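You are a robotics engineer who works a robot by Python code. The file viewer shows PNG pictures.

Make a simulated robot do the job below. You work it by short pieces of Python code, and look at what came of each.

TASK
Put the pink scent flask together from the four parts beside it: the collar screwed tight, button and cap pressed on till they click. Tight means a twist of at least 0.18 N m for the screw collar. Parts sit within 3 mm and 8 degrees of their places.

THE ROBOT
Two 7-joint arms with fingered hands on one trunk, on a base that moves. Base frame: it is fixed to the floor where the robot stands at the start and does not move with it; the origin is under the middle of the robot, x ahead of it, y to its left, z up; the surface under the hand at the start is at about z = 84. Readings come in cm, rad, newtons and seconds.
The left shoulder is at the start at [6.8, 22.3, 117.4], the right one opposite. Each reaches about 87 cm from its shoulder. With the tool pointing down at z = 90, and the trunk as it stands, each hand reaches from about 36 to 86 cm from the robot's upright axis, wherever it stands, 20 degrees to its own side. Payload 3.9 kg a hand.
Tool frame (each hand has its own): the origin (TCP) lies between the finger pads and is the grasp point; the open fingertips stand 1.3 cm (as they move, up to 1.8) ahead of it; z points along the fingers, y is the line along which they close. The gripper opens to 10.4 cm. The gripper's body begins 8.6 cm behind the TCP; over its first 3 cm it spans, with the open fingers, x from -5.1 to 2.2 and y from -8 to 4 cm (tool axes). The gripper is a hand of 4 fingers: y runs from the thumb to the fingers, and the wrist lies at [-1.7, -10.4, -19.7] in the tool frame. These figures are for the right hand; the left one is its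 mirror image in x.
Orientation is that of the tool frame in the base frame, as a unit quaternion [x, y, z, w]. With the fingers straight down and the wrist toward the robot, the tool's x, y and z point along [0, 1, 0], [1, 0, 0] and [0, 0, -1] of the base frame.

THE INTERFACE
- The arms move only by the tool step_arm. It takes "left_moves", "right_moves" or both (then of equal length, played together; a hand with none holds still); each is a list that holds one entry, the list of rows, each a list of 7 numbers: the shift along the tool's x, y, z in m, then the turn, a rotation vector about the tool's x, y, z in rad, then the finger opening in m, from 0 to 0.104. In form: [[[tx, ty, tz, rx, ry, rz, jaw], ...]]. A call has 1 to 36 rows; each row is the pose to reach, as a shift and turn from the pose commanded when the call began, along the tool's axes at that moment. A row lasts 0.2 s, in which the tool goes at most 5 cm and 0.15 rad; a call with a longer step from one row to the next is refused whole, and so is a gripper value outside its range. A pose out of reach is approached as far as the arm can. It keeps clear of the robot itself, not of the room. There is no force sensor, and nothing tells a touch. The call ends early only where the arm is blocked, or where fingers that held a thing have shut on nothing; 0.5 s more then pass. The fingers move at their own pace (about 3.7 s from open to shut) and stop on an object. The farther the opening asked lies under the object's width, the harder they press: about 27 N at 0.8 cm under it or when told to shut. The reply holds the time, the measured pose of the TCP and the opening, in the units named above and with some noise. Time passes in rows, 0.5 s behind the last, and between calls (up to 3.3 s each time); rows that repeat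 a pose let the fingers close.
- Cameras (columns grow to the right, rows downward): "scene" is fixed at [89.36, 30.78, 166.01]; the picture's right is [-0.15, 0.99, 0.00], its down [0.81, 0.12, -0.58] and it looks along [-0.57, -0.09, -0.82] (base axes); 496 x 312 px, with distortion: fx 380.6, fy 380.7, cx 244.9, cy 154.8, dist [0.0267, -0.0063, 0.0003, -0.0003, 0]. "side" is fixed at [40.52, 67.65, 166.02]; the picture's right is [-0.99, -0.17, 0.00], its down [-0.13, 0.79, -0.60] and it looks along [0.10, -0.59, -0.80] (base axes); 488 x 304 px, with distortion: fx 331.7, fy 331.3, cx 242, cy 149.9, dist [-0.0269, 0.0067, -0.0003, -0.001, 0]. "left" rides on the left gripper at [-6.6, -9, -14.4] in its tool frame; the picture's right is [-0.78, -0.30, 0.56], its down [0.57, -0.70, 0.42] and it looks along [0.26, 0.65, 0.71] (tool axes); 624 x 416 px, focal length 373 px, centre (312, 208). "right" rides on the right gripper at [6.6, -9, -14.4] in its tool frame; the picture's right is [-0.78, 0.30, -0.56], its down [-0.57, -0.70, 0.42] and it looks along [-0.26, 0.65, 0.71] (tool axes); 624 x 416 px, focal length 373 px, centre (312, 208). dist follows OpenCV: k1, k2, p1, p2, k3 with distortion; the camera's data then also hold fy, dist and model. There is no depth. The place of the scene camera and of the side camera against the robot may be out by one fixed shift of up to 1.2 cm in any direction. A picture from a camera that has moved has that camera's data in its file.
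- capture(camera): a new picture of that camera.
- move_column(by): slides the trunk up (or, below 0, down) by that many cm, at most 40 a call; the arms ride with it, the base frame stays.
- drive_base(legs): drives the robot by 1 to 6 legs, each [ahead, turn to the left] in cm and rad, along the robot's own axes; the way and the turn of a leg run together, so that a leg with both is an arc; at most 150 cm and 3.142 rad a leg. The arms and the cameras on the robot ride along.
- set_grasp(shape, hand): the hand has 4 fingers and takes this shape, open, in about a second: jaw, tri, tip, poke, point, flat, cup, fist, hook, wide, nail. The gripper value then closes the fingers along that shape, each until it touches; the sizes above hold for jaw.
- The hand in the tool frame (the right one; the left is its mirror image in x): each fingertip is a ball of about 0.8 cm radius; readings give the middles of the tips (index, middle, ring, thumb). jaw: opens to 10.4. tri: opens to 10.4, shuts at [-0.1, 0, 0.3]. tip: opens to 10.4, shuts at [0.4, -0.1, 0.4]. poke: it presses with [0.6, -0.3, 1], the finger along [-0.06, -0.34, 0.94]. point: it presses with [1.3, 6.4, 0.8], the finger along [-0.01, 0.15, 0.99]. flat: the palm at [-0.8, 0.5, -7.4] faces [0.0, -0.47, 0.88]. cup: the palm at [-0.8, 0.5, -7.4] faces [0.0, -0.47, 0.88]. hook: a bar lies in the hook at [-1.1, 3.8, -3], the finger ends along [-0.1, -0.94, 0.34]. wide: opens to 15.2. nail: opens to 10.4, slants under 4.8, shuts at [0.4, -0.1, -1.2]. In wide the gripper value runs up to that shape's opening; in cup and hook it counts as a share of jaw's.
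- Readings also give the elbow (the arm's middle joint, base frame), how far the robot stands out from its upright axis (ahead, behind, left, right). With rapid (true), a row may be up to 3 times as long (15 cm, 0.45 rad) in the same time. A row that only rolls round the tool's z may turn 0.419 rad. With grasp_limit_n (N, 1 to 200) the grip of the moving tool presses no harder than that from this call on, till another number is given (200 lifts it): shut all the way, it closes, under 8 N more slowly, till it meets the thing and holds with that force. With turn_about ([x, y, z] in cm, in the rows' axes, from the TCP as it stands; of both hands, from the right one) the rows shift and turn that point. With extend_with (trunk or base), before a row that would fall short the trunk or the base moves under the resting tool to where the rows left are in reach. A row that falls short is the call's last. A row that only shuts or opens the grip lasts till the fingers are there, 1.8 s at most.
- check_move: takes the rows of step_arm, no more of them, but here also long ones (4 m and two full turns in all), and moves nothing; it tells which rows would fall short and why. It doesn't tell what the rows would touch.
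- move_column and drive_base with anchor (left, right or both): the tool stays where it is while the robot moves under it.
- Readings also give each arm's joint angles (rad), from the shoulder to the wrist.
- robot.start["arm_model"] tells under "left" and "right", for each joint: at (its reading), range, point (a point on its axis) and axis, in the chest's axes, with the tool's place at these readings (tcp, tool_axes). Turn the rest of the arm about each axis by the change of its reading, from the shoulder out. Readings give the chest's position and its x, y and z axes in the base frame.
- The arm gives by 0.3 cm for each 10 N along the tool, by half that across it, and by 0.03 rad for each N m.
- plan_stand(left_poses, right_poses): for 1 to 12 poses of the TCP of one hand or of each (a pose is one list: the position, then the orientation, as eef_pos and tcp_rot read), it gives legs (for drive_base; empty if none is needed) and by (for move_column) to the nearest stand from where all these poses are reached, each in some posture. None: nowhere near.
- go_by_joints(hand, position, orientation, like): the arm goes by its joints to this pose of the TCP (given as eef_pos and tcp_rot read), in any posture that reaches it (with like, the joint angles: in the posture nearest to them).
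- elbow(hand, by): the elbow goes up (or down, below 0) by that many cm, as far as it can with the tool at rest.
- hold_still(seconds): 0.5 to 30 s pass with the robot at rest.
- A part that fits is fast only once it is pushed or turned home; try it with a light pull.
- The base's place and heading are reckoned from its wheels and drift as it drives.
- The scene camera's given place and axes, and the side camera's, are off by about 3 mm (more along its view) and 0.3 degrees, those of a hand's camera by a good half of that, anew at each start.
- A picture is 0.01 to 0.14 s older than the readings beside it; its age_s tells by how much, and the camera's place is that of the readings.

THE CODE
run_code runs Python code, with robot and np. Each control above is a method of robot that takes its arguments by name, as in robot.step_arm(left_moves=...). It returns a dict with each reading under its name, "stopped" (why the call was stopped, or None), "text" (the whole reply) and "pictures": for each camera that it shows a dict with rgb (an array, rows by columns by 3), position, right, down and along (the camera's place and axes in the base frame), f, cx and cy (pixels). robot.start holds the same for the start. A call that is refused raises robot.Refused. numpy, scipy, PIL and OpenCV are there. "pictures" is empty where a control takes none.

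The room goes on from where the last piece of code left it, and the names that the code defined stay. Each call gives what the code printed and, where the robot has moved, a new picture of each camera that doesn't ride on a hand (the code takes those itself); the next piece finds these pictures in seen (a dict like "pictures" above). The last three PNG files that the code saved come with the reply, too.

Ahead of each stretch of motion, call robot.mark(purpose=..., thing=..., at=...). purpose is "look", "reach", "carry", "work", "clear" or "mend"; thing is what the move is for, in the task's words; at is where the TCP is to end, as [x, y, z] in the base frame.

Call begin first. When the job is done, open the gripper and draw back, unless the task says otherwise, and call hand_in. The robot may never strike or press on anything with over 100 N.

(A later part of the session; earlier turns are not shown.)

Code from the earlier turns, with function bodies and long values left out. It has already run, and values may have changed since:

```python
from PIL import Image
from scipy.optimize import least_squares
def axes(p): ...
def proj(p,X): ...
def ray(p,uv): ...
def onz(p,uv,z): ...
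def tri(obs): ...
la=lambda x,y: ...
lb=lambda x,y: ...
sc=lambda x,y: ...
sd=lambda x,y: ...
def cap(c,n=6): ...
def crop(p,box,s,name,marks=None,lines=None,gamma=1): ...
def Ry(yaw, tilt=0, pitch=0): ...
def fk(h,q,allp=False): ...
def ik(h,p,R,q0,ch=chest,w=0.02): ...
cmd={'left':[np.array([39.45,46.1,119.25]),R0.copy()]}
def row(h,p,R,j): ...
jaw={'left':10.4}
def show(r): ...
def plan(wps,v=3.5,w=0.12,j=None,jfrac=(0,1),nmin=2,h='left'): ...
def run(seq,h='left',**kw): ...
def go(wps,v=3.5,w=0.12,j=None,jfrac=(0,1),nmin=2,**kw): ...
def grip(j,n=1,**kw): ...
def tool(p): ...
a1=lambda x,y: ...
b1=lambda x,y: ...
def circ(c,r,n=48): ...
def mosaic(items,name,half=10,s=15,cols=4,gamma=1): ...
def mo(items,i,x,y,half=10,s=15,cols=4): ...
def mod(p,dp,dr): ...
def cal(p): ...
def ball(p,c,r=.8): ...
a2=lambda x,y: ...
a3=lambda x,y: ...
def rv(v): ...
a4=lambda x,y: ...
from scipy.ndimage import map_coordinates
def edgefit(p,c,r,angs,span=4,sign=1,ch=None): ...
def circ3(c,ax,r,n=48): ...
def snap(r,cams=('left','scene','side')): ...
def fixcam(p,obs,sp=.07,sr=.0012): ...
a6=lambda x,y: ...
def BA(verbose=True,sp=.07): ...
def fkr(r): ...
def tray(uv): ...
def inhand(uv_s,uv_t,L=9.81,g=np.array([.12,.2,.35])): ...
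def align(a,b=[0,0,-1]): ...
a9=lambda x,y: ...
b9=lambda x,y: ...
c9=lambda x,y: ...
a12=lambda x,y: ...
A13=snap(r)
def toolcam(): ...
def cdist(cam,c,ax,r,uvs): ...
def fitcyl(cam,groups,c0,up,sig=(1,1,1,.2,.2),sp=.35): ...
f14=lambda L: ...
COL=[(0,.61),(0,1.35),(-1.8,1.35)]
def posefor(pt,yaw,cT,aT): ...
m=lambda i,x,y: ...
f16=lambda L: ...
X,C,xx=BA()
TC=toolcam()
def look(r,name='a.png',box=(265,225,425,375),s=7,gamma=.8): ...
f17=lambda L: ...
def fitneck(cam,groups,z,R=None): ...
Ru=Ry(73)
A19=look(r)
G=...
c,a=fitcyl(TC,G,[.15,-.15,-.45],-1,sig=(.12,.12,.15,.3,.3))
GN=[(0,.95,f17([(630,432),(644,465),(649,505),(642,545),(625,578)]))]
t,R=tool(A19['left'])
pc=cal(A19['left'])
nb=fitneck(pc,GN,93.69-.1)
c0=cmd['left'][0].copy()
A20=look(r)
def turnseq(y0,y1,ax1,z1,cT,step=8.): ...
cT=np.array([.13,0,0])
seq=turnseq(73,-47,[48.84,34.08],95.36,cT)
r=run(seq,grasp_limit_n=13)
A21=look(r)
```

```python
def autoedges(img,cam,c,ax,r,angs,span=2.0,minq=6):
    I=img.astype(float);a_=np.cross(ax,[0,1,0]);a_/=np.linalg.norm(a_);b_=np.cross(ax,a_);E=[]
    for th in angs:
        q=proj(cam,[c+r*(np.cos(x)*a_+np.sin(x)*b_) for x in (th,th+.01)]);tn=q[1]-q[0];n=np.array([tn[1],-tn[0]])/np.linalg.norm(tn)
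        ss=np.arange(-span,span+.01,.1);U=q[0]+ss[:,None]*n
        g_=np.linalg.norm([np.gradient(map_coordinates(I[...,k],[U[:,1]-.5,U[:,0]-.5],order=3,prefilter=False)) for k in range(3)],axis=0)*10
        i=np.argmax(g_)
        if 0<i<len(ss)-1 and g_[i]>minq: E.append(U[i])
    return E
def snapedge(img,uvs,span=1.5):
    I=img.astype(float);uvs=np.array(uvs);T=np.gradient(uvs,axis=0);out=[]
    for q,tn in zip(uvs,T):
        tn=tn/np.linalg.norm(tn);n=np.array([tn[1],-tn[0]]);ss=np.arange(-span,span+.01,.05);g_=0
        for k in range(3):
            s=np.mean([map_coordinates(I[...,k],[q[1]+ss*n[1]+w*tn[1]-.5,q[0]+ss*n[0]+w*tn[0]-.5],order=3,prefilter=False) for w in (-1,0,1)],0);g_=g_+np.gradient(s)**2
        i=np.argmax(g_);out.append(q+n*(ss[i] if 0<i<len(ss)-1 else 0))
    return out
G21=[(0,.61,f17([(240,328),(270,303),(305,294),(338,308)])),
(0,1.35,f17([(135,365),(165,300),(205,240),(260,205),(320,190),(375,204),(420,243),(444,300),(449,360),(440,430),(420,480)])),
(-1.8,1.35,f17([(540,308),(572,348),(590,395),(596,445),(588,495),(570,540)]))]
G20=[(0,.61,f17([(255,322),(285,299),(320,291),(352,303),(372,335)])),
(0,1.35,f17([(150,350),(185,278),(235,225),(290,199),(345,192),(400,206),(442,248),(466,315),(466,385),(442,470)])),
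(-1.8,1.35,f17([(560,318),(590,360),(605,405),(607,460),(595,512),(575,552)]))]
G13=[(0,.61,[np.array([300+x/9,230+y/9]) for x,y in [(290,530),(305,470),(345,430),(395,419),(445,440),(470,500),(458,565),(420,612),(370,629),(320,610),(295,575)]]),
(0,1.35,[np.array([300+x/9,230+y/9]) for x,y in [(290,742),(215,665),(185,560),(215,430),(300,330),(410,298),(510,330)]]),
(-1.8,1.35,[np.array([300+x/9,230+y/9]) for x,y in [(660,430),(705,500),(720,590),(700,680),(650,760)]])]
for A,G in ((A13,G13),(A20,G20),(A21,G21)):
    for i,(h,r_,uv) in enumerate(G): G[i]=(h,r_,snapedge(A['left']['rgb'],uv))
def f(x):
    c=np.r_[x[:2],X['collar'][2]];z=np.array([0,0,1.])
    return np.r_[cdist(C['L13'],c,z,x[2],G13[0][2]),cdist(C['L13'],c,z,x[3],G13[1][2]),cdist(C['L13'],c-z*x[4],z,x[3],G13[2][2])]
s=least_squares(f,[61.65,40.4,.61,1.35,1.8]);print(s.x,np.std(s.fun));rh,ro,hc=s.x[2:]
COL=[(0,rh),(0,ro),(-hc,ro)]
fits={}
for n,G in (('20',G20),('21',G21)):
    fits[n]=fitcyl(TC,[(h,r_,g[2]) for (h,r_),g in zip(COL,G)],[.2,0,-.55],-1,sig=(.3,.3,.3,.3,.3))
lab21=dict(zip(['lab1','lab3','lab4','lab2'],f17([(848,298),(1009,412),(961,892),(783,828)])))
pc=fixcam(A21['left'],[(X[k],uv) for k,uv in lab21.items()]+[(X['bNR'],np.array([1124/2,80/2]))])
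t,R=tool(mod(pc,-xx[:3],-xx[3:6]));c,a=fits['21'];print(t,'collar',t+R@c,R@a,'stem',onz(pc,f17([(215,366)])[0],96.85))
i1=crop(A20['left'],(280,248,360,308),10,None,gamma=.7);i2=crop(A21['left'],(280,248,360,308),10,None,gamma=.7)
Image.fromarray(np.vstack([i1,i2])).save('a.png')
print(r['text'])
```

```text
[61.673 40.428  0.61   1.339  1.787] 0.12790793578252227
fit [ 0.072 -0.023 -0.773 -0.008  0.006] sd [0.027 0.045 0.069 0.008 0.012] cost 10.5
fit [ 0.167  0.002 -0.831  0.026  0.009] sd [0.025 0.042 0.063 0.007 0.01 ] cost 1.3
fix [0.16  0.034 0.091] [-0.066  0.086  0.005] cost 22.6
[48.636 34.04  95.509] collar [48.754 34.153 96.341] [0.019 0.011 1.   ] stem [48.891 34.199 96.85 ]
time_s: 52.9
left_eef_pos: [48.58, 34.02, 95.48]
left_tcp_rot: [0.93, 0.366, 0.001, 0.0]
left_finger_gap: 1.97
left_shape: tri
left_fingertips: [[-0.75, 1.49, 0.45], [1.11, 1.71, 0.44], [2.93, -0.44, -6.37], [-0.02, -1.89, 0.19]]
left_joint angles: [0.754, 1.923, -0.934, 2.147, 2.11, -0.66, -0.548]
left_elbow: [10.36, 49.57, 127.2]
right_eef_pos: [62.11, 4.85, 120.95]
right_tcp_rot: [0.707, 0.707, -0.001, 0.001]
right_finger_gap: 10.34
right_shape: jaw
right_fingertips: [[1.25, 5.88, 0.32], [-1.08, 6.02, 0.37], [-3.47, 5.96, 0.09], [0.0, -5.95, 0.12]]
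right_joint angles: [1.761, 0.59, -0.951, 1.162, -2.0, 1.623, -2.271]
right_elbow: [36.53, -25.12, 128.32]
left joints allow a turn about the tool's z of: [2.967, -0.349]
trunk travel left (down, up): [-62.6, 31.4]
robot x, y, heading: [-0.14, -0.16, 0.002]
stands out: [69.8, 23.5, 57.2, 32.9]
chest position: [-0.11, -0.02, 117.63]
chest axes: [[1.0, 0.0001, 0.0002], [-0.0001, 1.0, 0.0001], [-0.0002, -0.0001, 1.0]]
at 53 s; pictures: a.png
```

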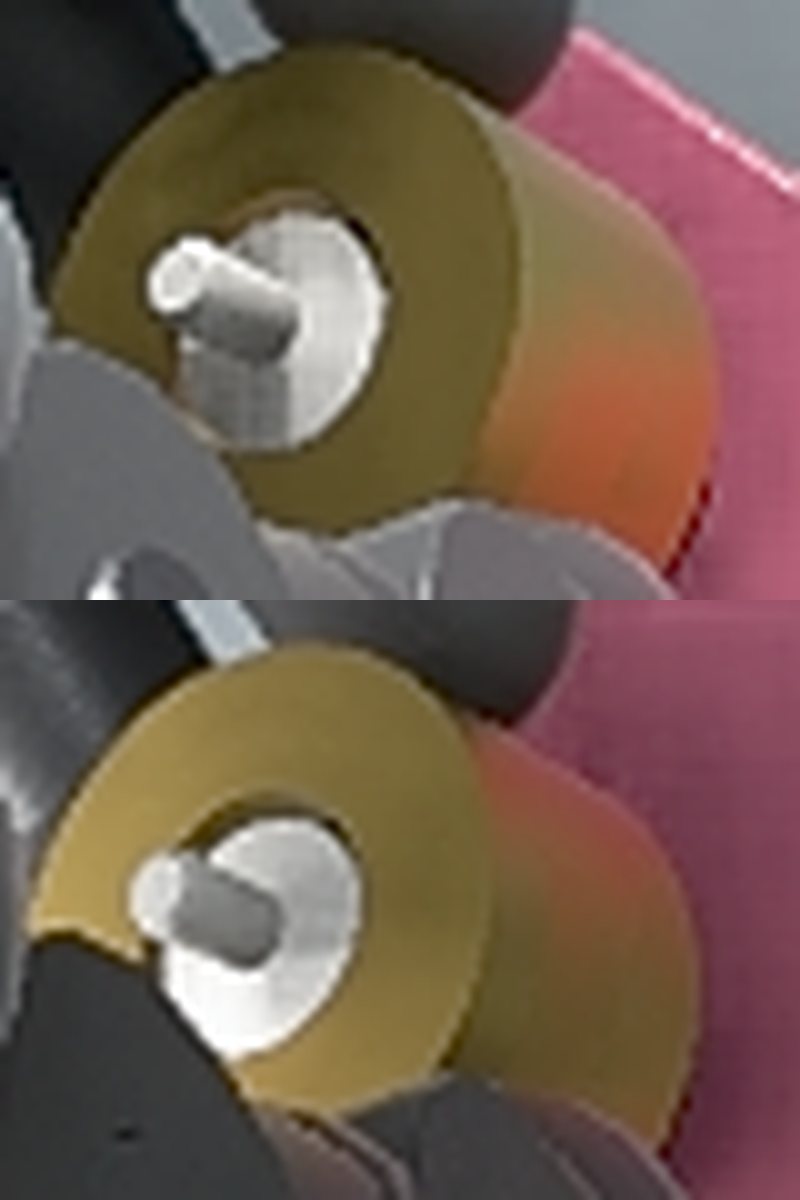

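```python
seq=turnseq(-47,-197,[48.88,34.1],95.25,cT)
print(robot.check_move(left_moves=[[[float(x) for x in row('left',*s)] for s in seq]])['text'])
robot.mark(purpose='work',thing='collar',at=[float(v) for v in seq[-1][0]])
r=run(seq)
A22=look(r);print(r['text'])
crop(A22['left'],(0,0,624,416),2,'b.png')
```

```text
every row is in reach
left fingertips at the last pose, as now bent (base frame): [[47.6, 35.4, 94.9], [46.8, 33.7, 94.9], [48.3, 31.2, 101.7], [50.6, 33.7, 95.1]]
{'stopped': None, 'time_s': 57.3, 'left_eef_pos': [48.72, 34.24, 95.43], 'left_tcp_rot': [-0.593, 0.805, -0.001, -0.003], 'left_finger_gap': 1.97, 'left_fingertips': [[-0.75, 1.49, 0.45], [1.11, 1.71, 0.44], [2.93, -0.44, -6.37], [-0.02, -1.89, 0.19]], 'left_joint angles': [1.365, 1.286, -1.4, 1.717, 1.951, -1.984, -2.709], 'left_elbow': [27.26, 44.21, 122.49], 'chest position': [-0.07, 0.09, 117.37], 'robot x, y, heading': [-0.14, -0.16, 0.002]}
 err pos [-0.198  0.016  0.18 ] err rot deg [-0.297  0.208 -0.246]
cam tcp [48.705 34.316 95.384] cmd [48.918 34.224 95.25 ]
fk [48.669 34.267 95.42 ]
time_s: 57.3
left_eef_pos: [48.72, 34.24, 95.43]
left_tcp_rot: [-0.593, 0.805, -0.001, -0.003]
left_finger_gap: 1.97
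left_shape: tri
left_fingertips: [[-0.75, 1.49, 0.45], [1.11, 1.71, 0.44], [2.93, -0.44, -6.37], [-0.02, -1.89, 0.19]]
left_joint angles: [1.365, 1.286, -1.4, 1.717, 1.951, -1.984, -2.709]
left_elbow: [27.26, 44.21, 122.49]
right_eef_pos: [62.15, 4.88, 120.92]
right_tcp_rot: [0.707, 0.707, -0.001, 0.001]
right_finger_gap: 10.34
right_shape: jaw
right_fingertips: [[1.25, 5.88, 0.32], [-1.08, 6.02, 0.37], [-3.47, 5.96, 0.09], [0.0, -5.95, 0.12]]
right_joint angles: [1.765, 0.588, -0.949, 1.159, -1.998, 1.625, -2.272]
right_elbow: [36.71, -25.12, 128.47]
left joints allow a turn about the tool's z of: [0.349, -5.411]
trunk travel left (down, up): [-62.6, 31.4]
robot x, y, heading: [-0.14, -0.16, 0.002]
stands out: [69.9, 23.5, 51.8, 32.8]
chest position: [-0.07, 0.09, 117.37]
chest axes: [[1.0, -0.0002, -0.0002], [0.0002, 1.0, -0.0002], [0.0002, 0.0002, 1.0]]
at 57 s; pictures: scene, side, a.png, c.png, b.png
```

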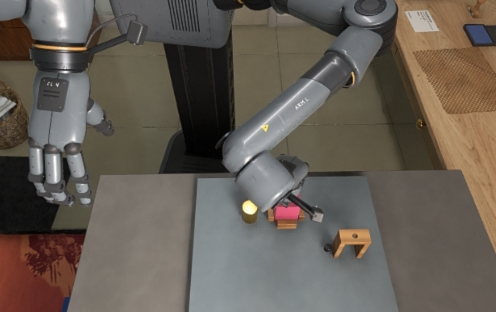

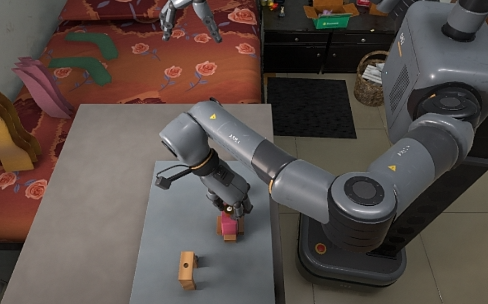

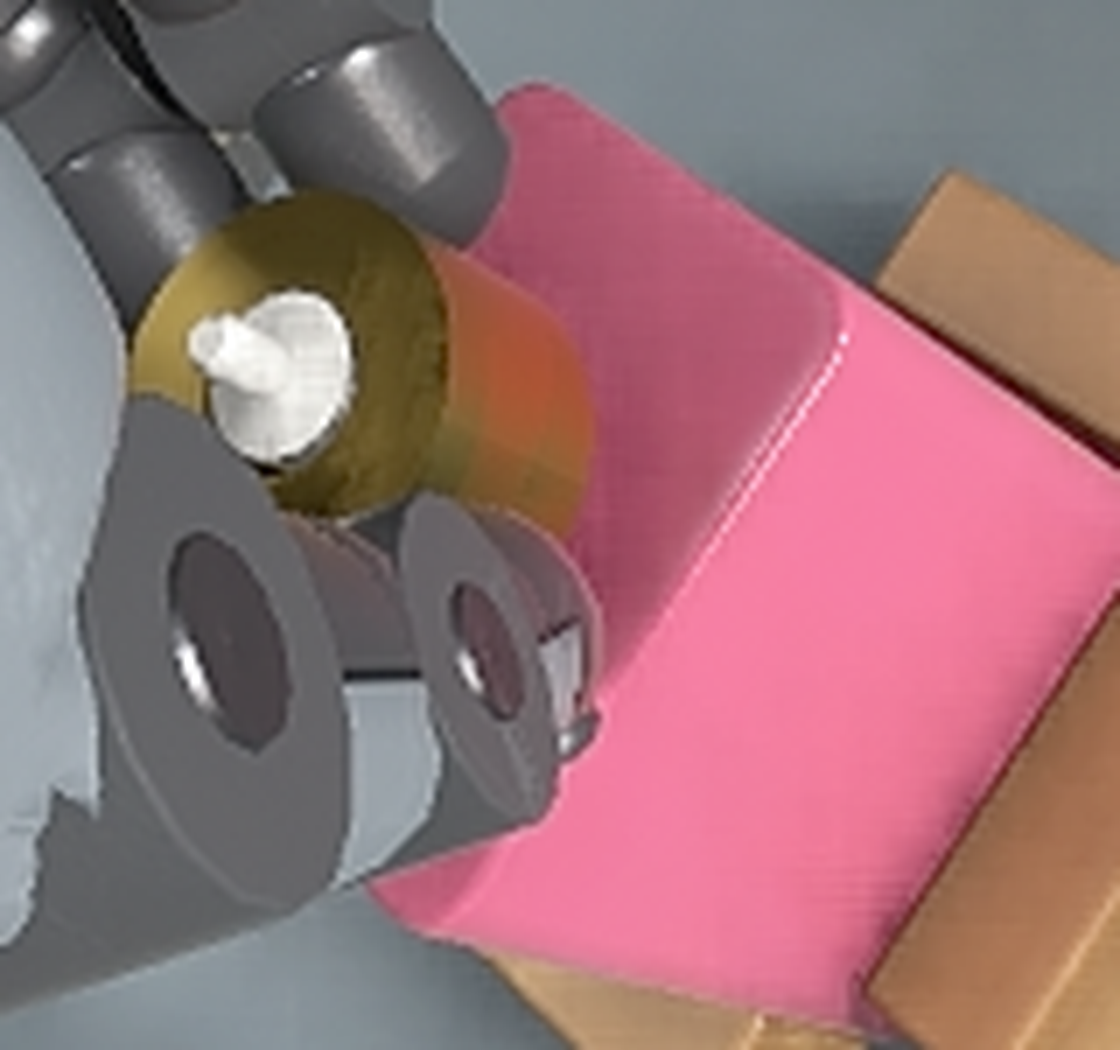

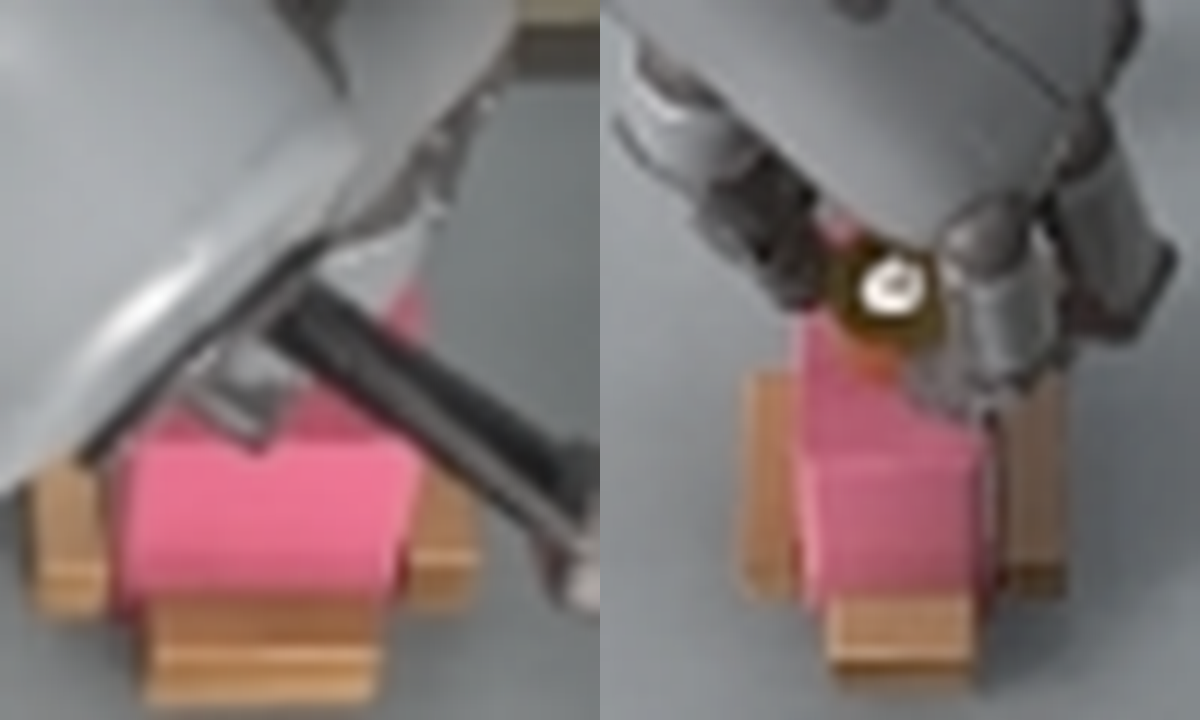

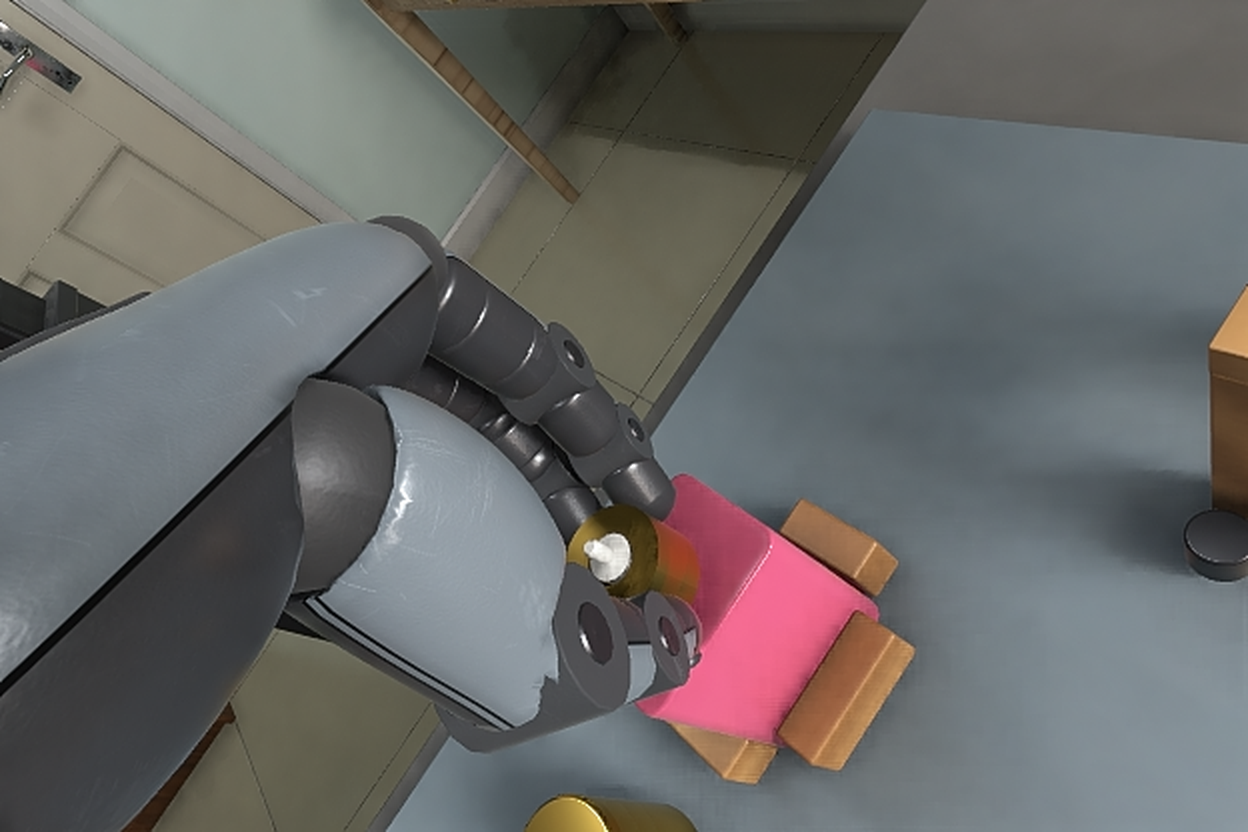

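```python
def rewind(y0,y1,ax,z1,jo=4.6,step=14.):
    p0,R_=cmd['left'];n=int(np.ceil(abs(y1-y0)/step))+2
    sp=np.minimum(1,np.minimum(np.arange(n)+1,n-np.arange(n))/3.);S=np.cumsum(sp)/sp.sum()
    p1=np.r_[np.array(ax)-(Ry(y1)@cT)[:2],z1];pm=np.r_[ax,z1+.6]
    out=[(p0,R_,jo)]
    for i,s in enumerate(S):
        out.append((pm,Ry(y0+(y1-y0)*s),jo))
    out[-1]=((pm+p1)/2,Ry(y1),3.6);out.append((p1,Ry(y1),3.3))
    return out
seq=rewind(-197,70,[48.88,34.08],95.6)
robot.mark(purpose='reach',thing='collar',at=[float(v) for v in seq[-1][0]])
r=run(seq)
A23=look(r)
```

```text
{'stopped': None, 'time_s': 63.6, 'left_eef_pos': [48.98, 34.07, 95.5], 'left_tcp_rot': [0.175, 0.985, 0.0, 0.001], 'left_finger_gap': 3.46, 'left_fingertips': [[-0.89, 2.37, 0.32], [1.11, 2.29, 0.31], [2.95, -0.62, -5.5], [-0.07, -2.2, 0.19]], 'left_joint angles': [1.23, 1.593, -1.433, 2.344, 1.031, -1.665, 2.3], 'left_elbow': [19.4, 48.37, 123.5], 'chest position': [-0.03, -0.0, 117.37], 'robot x, y, heading': [-0.14, -0.16, 0.002]}
 err pos [-0.022  0.034 -0.1  ] err rot deg [-0.02  -0.113 -0.149]
cam tcp [48.918 34.023 95.42 ] cmd [49.002 34.036 95.6  ]
fk [48.876 33.99  95.561]
at 64 s; pictures: scene, side, a.png, c.png
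```

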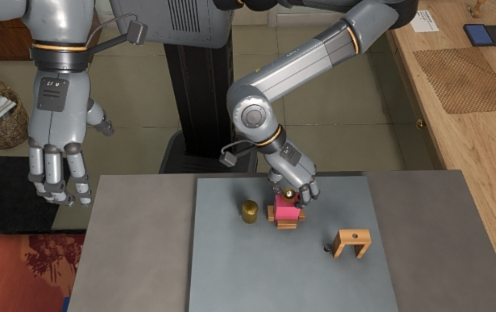

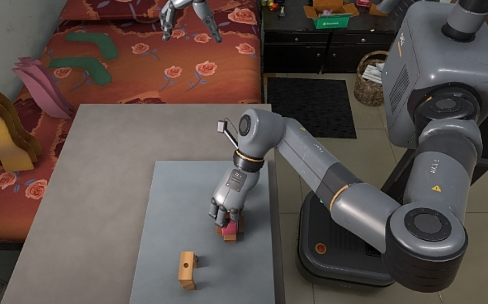

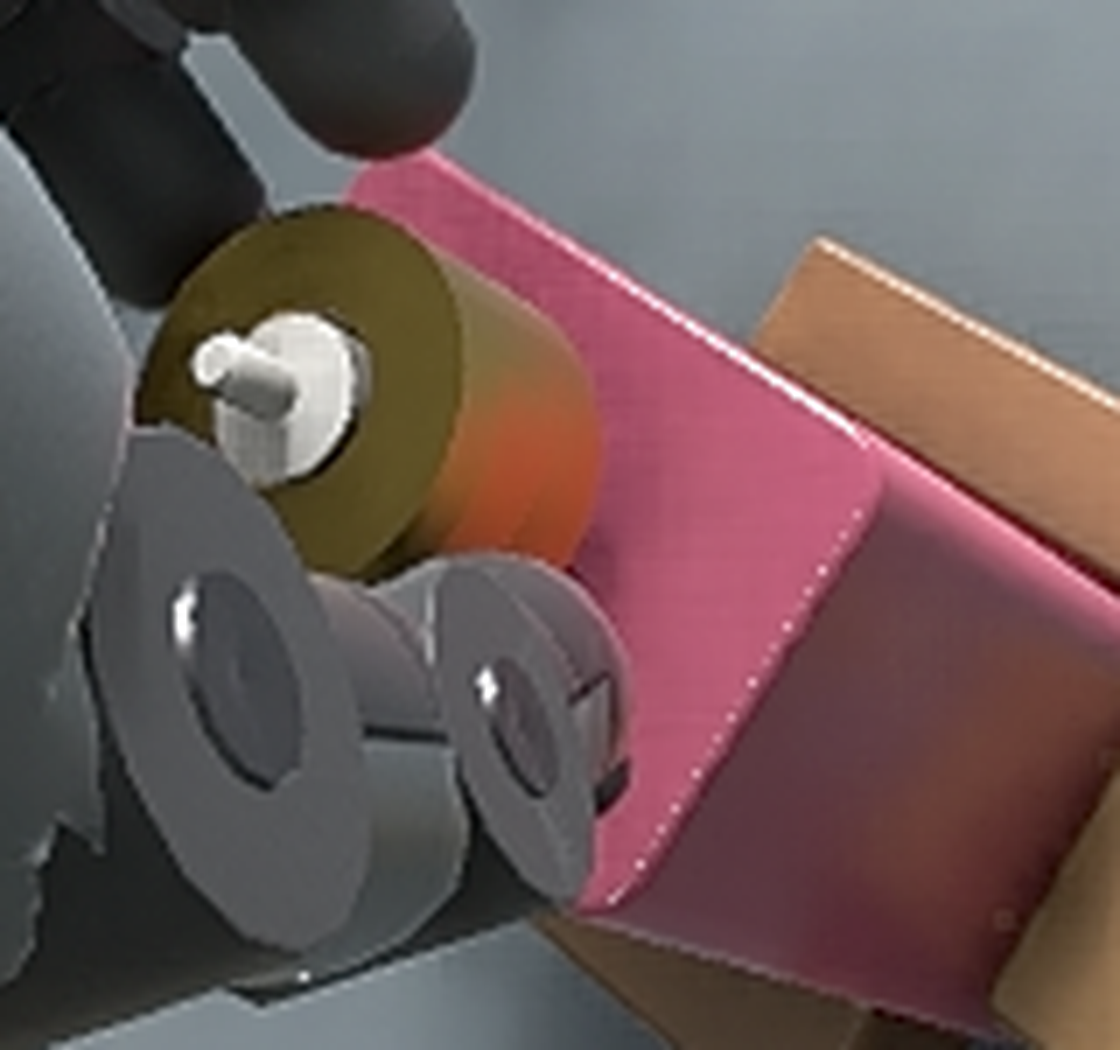

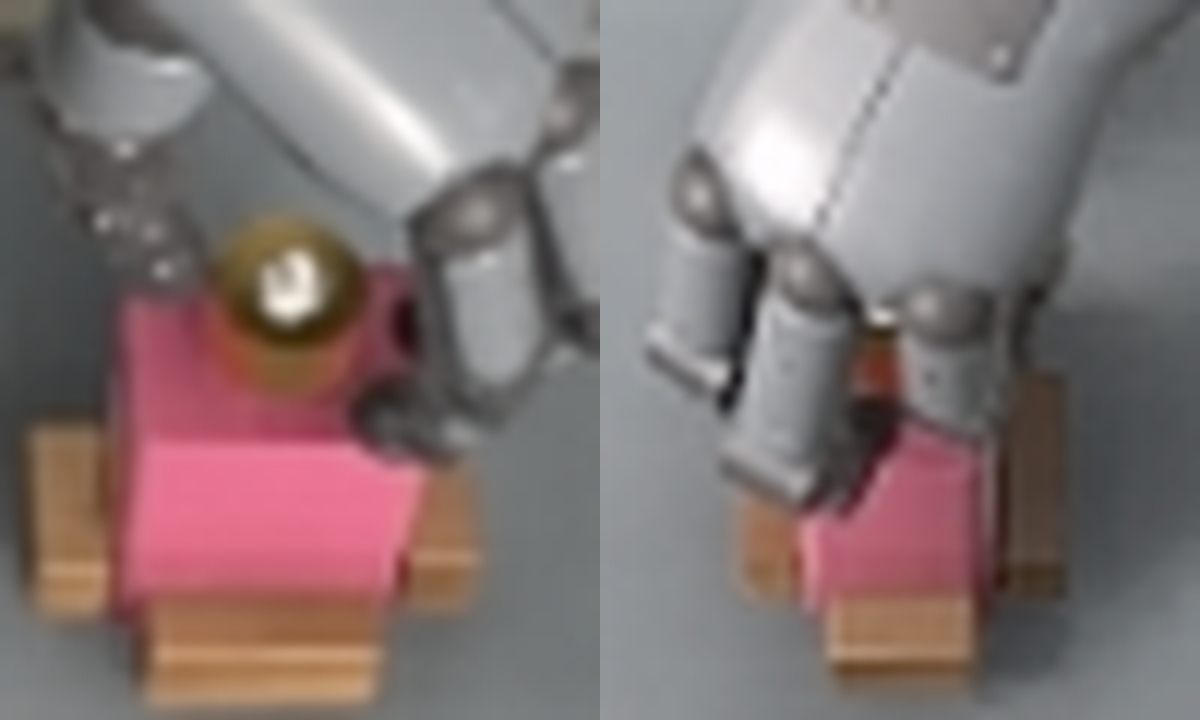

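```python
def twist(r):
    f=np.array(r['left_fingertips']);return (f[0,0]+f[1,0])/2-f[3,0]
cT=np.array([.15,0,0])
p0=cmd['left'][0]+[-.05,.03,0.0]
robot.mark(purpose='work',thing='collar',at=[48.9,34.2,95.4])
y=70;z=95.6;HIST=[]
for k in range(3):
    pre=[]
    if k==0:
        pre=[(cmd['left'][0],cmd['left'][1],0.)];jaw['left']=0.
    z-=.055
    r=run(pre+turnseq(y,y-89,[48.89,34.1],z,cT),grasp_limit_n=14);y-=89
    HIST.append(snap(r,['left']));print('yaw',y,'twist',twist(r))
    if r['stopped'] or abs(twist(r)-.2)>.25: break
A24=look(r)
Image.fromarray(np.hstack([crop(A['left'],(275,240,365,330),5,None,gamma=.7) for A in HIST])).save('b.png')
```

```text
{'stopped': None, 'time_s': 67.9, 'left_eef_pos': [48.77, 34.12, 95.42], 'left_tcp_rot': [0.814, 0.581, 0.001, 0.0], 'left_finger_gap': 1.85, 'left_fingertips': [[-0.81, 1.12, 0.32], [1.12, 1.49, 0.41], [2.97, -0.48, -6.49], [-0.04, -2.06, 0.2]], 'left_joint angles': [1.1, 2.009, -1.417, 2.363, 1.316, -0.518, 0.499], 'left_elbow': [8.18, 49.68, 127.97], 'chest position': [-0.02, -0.04, 117.37], 'robot x, y, heading': [-0.14, -0.16, 0.002]}
 err pos [-0.071  0.162 -0.125] err rot deg [ 0.067 -0.093  0.035]
cam tcp [48.746 34.087 95.401] cmd [48.841 33.958 95.545]
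yaw -19 twist 0.19500000000000003
{'stopped': None, 'time_s': 70.8, 'left_eef_pos': [48.78, 34.12, 95.47], 'left_tcp_rot': [0.988, -0.156, 0.002, 0.001], 'left_finger_gap': 1.78, 'left_fingertips': [[-0.81, 1.12, 0.32], [1.12, 1.49, 0.41], [2.97, -0.48, -6.49], [0.13, -2.08, 0.3]], 'left_joint angles': [1.248, 1.576, -1.326, 1.688, 2.409, -1.4, -1.628], 'left_elbow': [20.1, 48.5, 123.96], 'chest position': [-0.03, 0.07, 117.39], 'robot x, y, heading': [-0.14, -0.16, 0.002]}
 err pos [ 0.033 -0.026 -0.02 ] err rot deg [-0.149 -0.208  0.055]
cam tcp [48.824 34.2   95.319] cmd [48.747 34.146 95.49 ]
yaw -108 twist 0.025000000000000022
{'stopped': None, 'time_s': 73.9, 'left_eef_pos': [48.74, 34.26, 95.31], 'left_tcp_rot': [-0.593, 0.805, 0.0, 0.001], 'left_finger_gap': 1.87, 'left_fingertips': [[-0.81, 1.12, 0.32], [1.17, 1.56, 0.28], [2.97, -0.48, -6.49], [0.02, -2.12, 0.23]], 'left_joint angles': [1.365, 1.288, -1.401, 1.724, 1.948, -1.981, -2.705], 'left_elbow': [27.13, 44.35, 122.48], 'chest position': [0.01, 0.1, 117.39], 'robot x, y, heading': [-0.14, -0.16, 0.002]}
 err pos [-0.194  0.017 -0.125] err rot deg [ 0.068 -0.092 -0.246]
cam tcp [48.69  34.322 95.379] cmd [48.934 34.243 95.435]
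yaw -197 twist 0.15999999999999995
cam tcp [48.69  34.322 95.379] cmd [48.934 34.243 95.435]
fk [48.688 34.258 95.402]
at 74 s; pictures: scene, side, a.png, c.png, b.png
```

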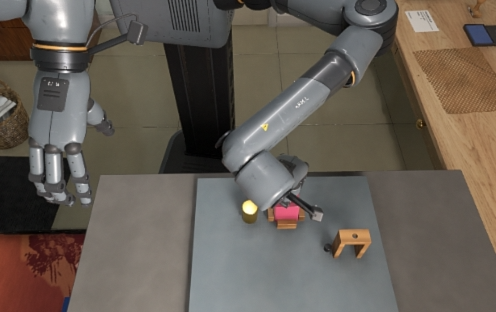

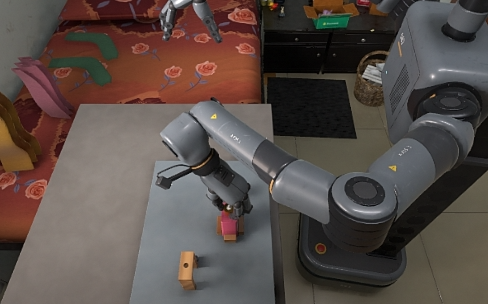

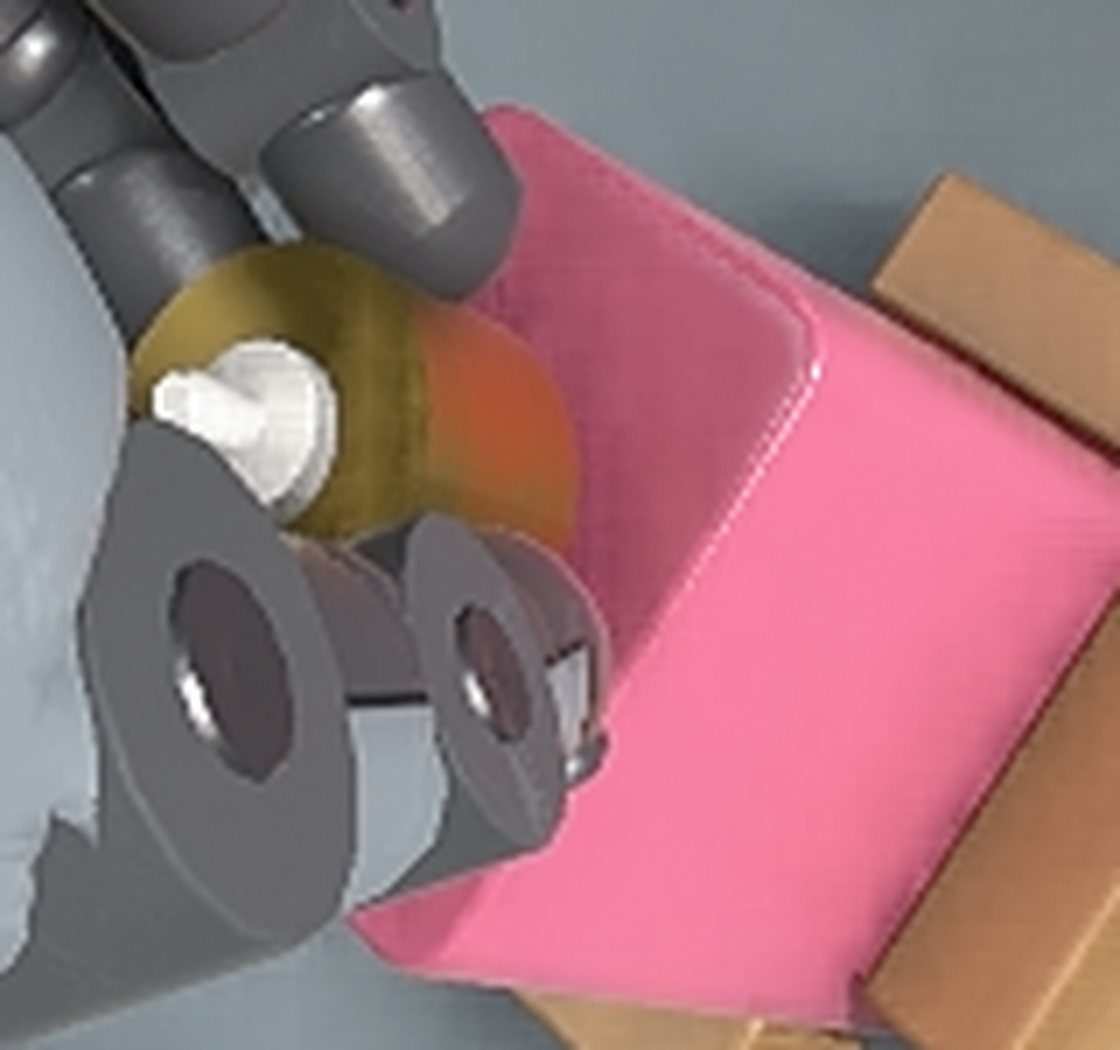

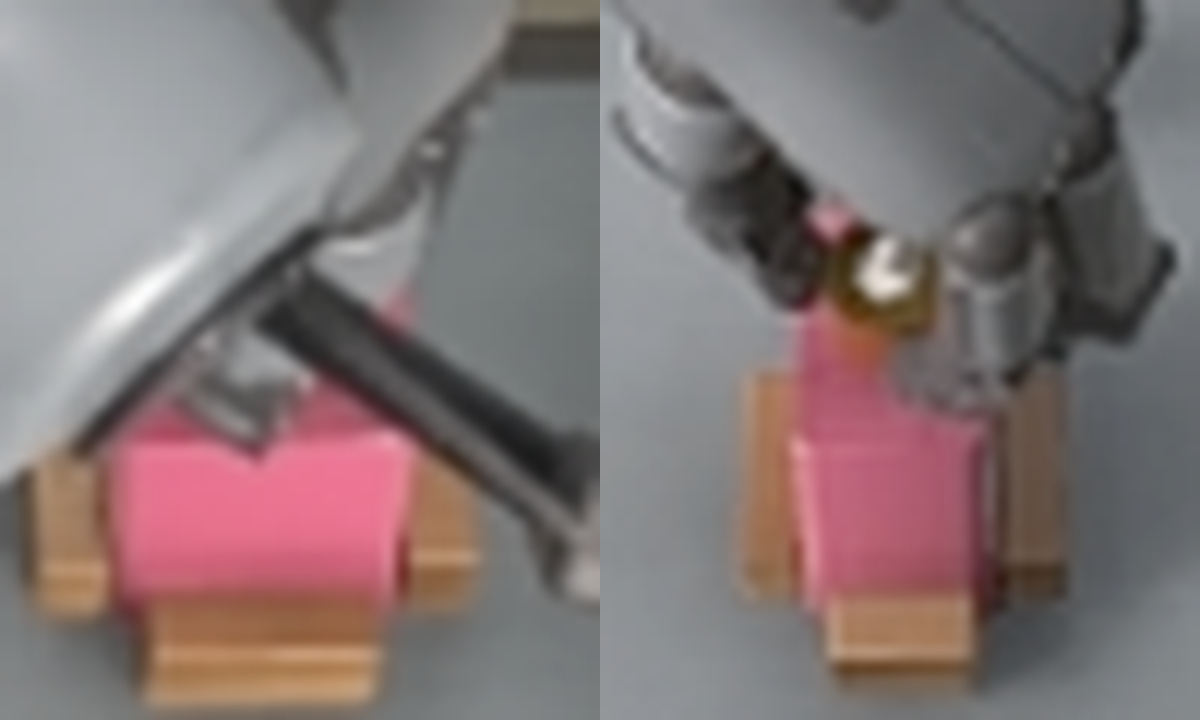

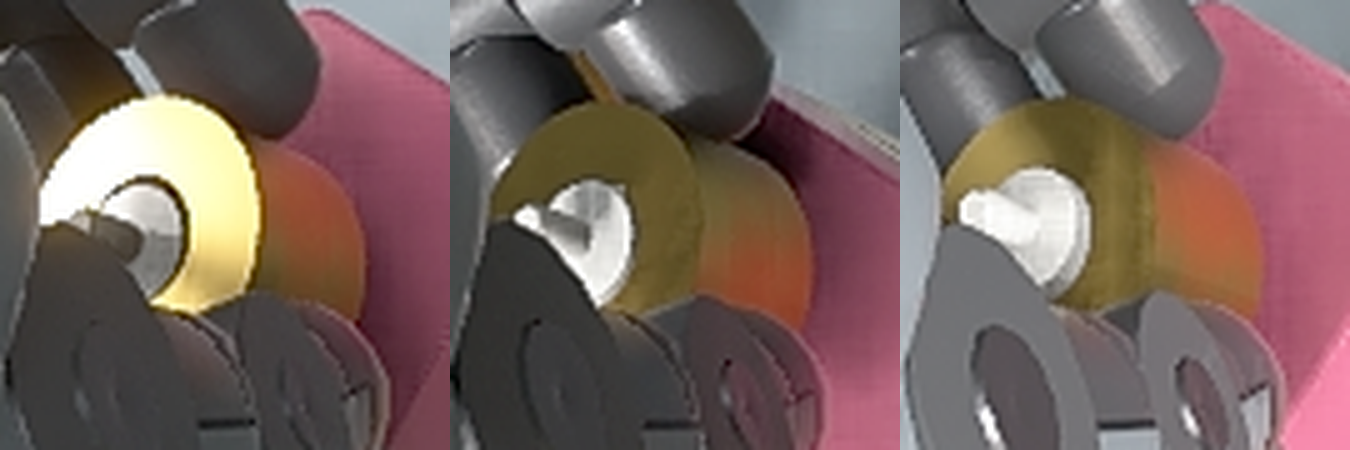

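```python
cT=np.array([.05,0,0])
seq=rewind(-197,70,[48.82,34.12],95.5,step=17)
robot.mark(purpose='reach',thing='collar',at=[float(v) for v in seq[-1][0]])
r=run(seq)
A25=look(r)
Image.fromarray(np.hstack([crop(A['left'],(278,240,358,330),6,None,gamma=.7) for A in (A20,A23,A25)])).save('b.png')
```

```text
{'stopped': None, 'time_s': 79.4, 'left_eef_pos': [48.57, 34.13, 95.57], 'left_tcp_rot': [0.175, 0.985, -0.001, 0.001], 'left_finger_gap': 3.39, 'left_fingertips': [[-0.86, 2.53, 0.33], [1.13, 2.41, 0.38], [3.02, -0.65, -5.36], [0.06, -2.55, 0.28]], 'left_joint angles': [1.19, 1.602, -1.391, 2.353, 1.028, -1.67, 2.293], 'left_elbow': [18.83, 48.79, 123.36], 'chest position': [0.03, 0.07, 117.37], 'robot x, y, heading': [-0.14, -0.16, 0.002]}
 err pos [-0.297  0.027  0.07 ] err rot deg [-0.133 -0.093 -0.149]
cam tcp [48.612 34.242 95.503] cmd [48.867 34.103 95.5  ]
fk [48.642 34.184 95.584]
at 79 s; pictures: scene, side, a.png, c.png, b.png
```

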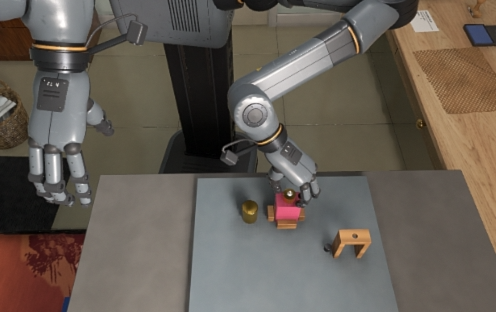

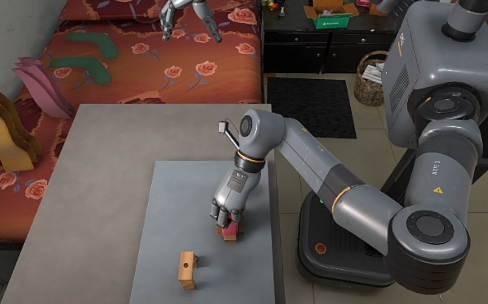

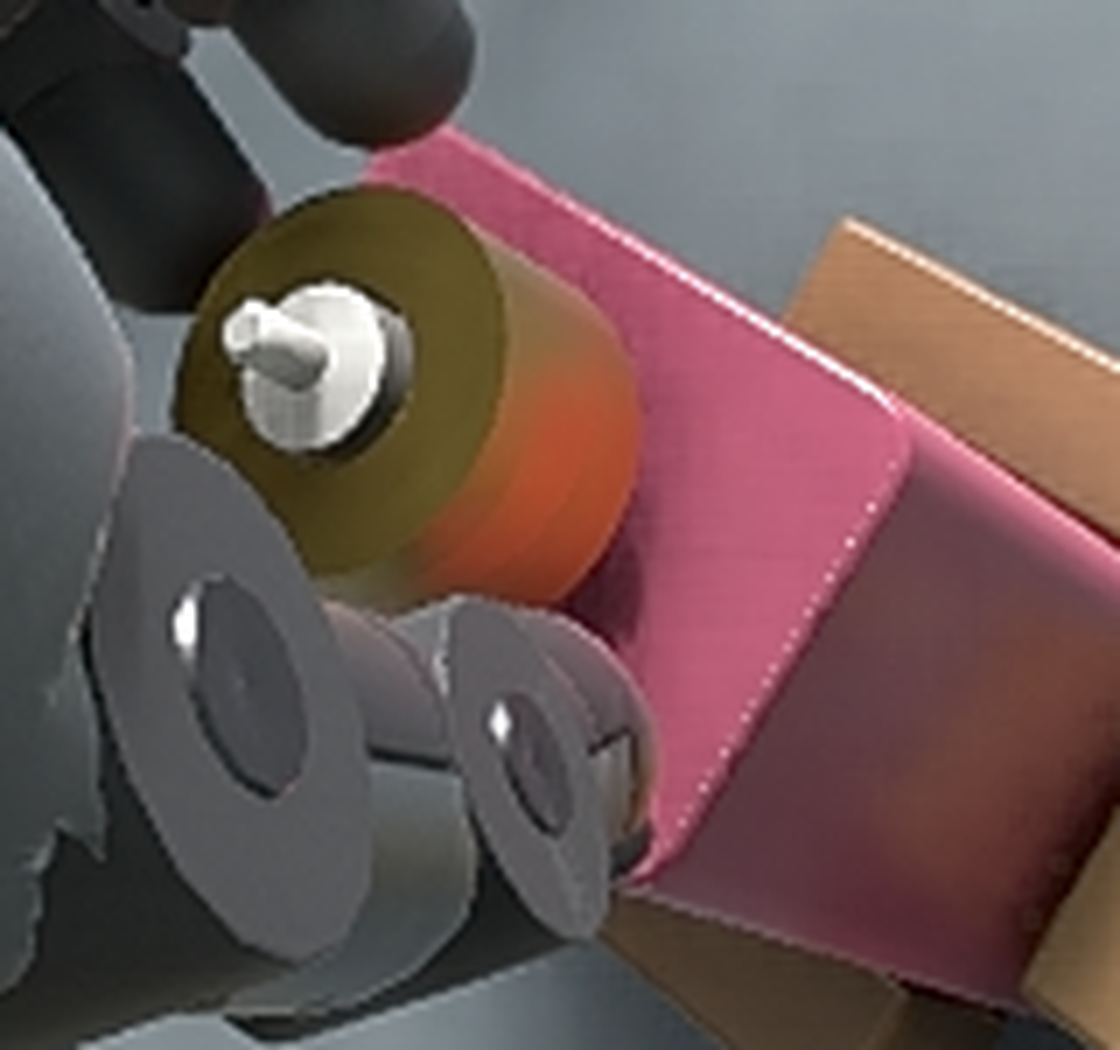

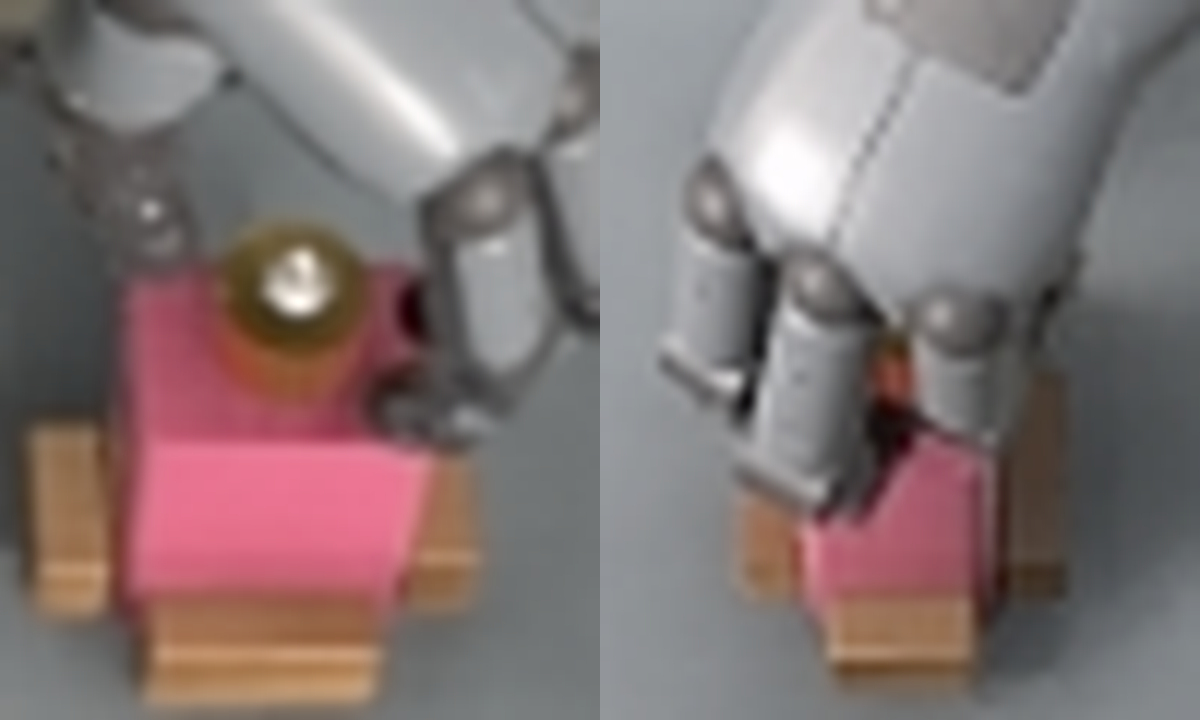

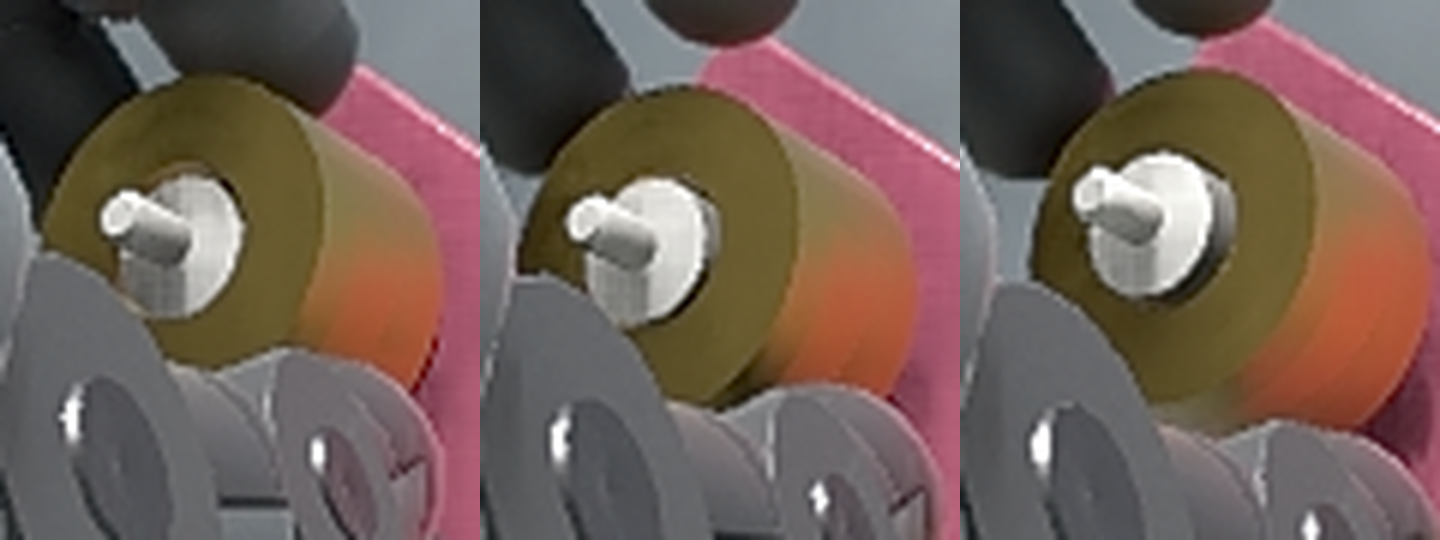

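```python
robot.mark(purpose='work',thing='collar',at=[48.9,34.2,95.3])
r=grip(0.,grasp_limit_n=5)
cT=np.array([.1,0,0])
y=70;z=95.5;HIST=[];base_tw=twist(r)
for k in range(3):
    z-=.062
    r=run(turnseq(y,y-89,[48.89,34.14],z,cT),grasp_limit_n=14);y-=89
    HIST.append(snap(r,['left','scene']));print('yaw',y,'twist',twist(r))
    if r['stopped'] or twist(r)-.2>.2: break
A26=look(r)
Image.fromarray(np.vstack([np.hstack([crop(A['left'],(275,240,365,330),5,None,gamma=.7) for A in HIST]),np.hstack([crop(A['scene'],(265,180,315,230),9,None,gamma=.7) for A in HIST])])).save('b.png')
```

```text
{'stopped': None, 'time_s': 80.9, 'left_eef_pos': [48.6, 34.1, 95.56], 'left_tcp_rot': [0.175, 0.985, -0.001, 0.001], 'left_finger_gap': 2.12, 'left_fingertips': [[-0.75, 1.7, 0.41], [1.15, 1.68, 0.29], [2.98, -0.66, -5.89], [0.03, -1.99, 0.3]], 'left_joint angles': [1.19, 1.599, -1.391, 2.351, 1.028, -1.67, 2.293], 'left_elbow': [18.83, 48.79, 123.36], 'chest position': [0.03, 0.09, 117.37], 'robot x, y, heading': [-0.14, -0.16, 0.002]}
 err pos [-0.267 -0.003  0.06 ] err rot deg [-0.133 -0.093 -0.149]
{'stopped': None, 'time_s': 84.0, 'left_eef_pos': [48.71, 34.13, 95.42], 'left_tcp_rot': [0.813, 0.582, 0.001, 0.001], 'left_finger_gap': 1.98, 'left_fingertips': [[-0.75, 1.7, 0.41], [1.09, 1.65, 0.36], [3.09, -0.33, -6.33], [-0.06, -1.85, 0.21]], 'left_joint angles': [1.056, 2.007, -1.375, 2.36, 1.319, -0.511, 0.499], 'left_elbow': [8.41, 49.53, 127.81], 'chest position': [0.01, 0.07, 117.37], 'robot x, y, heading': [-0.14, -0.16, 0.002]}
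 err pos [-0.147  0.085 -0.018] err rot deg [-0.027 -0.16   0.195]
cam tcp [48.876 34.119 95.429] cmd [48.857 34.045 95.438]
yaw -19 twist 0.23000000000000004
{'stopped': None, 'time_s': 87.0, 'left_eef_pos': [48.7, 34.22, 95.38], 'left_tcp_rot': [0.988, -0.155, 0.0, 0.002], 'left_finger_gap': 1.79, 'left_fingertips': [[-0.75, 1.7, 0.41], [1.09, 1.62, 0.41], [3.09, -0.33, -6.33], [-0.05, -1.89, 0.34]], 'left_joint angles': [1.269, 1.578, -1.349, 1.688, 2.417, -1.396, -1.628], 'left_elbow': [19.81, 48.46, 124.22], 'chest position': [0.03, 0.09, 117.37], 'robot x, y, heading': [-0.14, -0.16, 0.002]}
 err pos [-0.095  0.049  0.004] err rot deg [-0.226  0.036  0.168]
cam tcp [48.554 34.174 95.446] cmd [48.795 34.171 95.376]
yaw -108 twist 0.22000000000000003
{'stopped': None, 'time_s': 90.1, 'left_eef_pos': [48.89, 34.36, 95.4], 'left_tcp_rot': [-0.594, 0.804, 0.001, -0.002], 'left_finger_gap': 1.75, 'left_fingertips': [[-0.75, 1.7, 0.41], [1.09, 1.62, 0.41], [3.09, -0.33, -6.33], [-0.05, -1.89, 0.34]], 'left_joint angles': [1.363, 1.281, -1.398, 1.71, 1.95, -1.988, -2.707], 'left_elbow': [27.36, 43.88, 122.33], 'chest position': [-0.01, -0.03, 117.36], 'robot x, y, heading': [-0.14, -0.16, 0.002]}
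 err pos [-0.029  0.124  0.086] err rot deg [-0.044  0.252 -0.086]
cam tcp [48.829 34.349 95.397] cmd [48.919 34.236 95.314]
yaw -197 twist 0.22000000000000003
cam tcp [48.829 34.349 95.397] cmd [48.919 34.236 95.314]
fk [48.808 34.183 95.413]
at 90 s; pictures: scene, side, a.png, c.png, b.png
```

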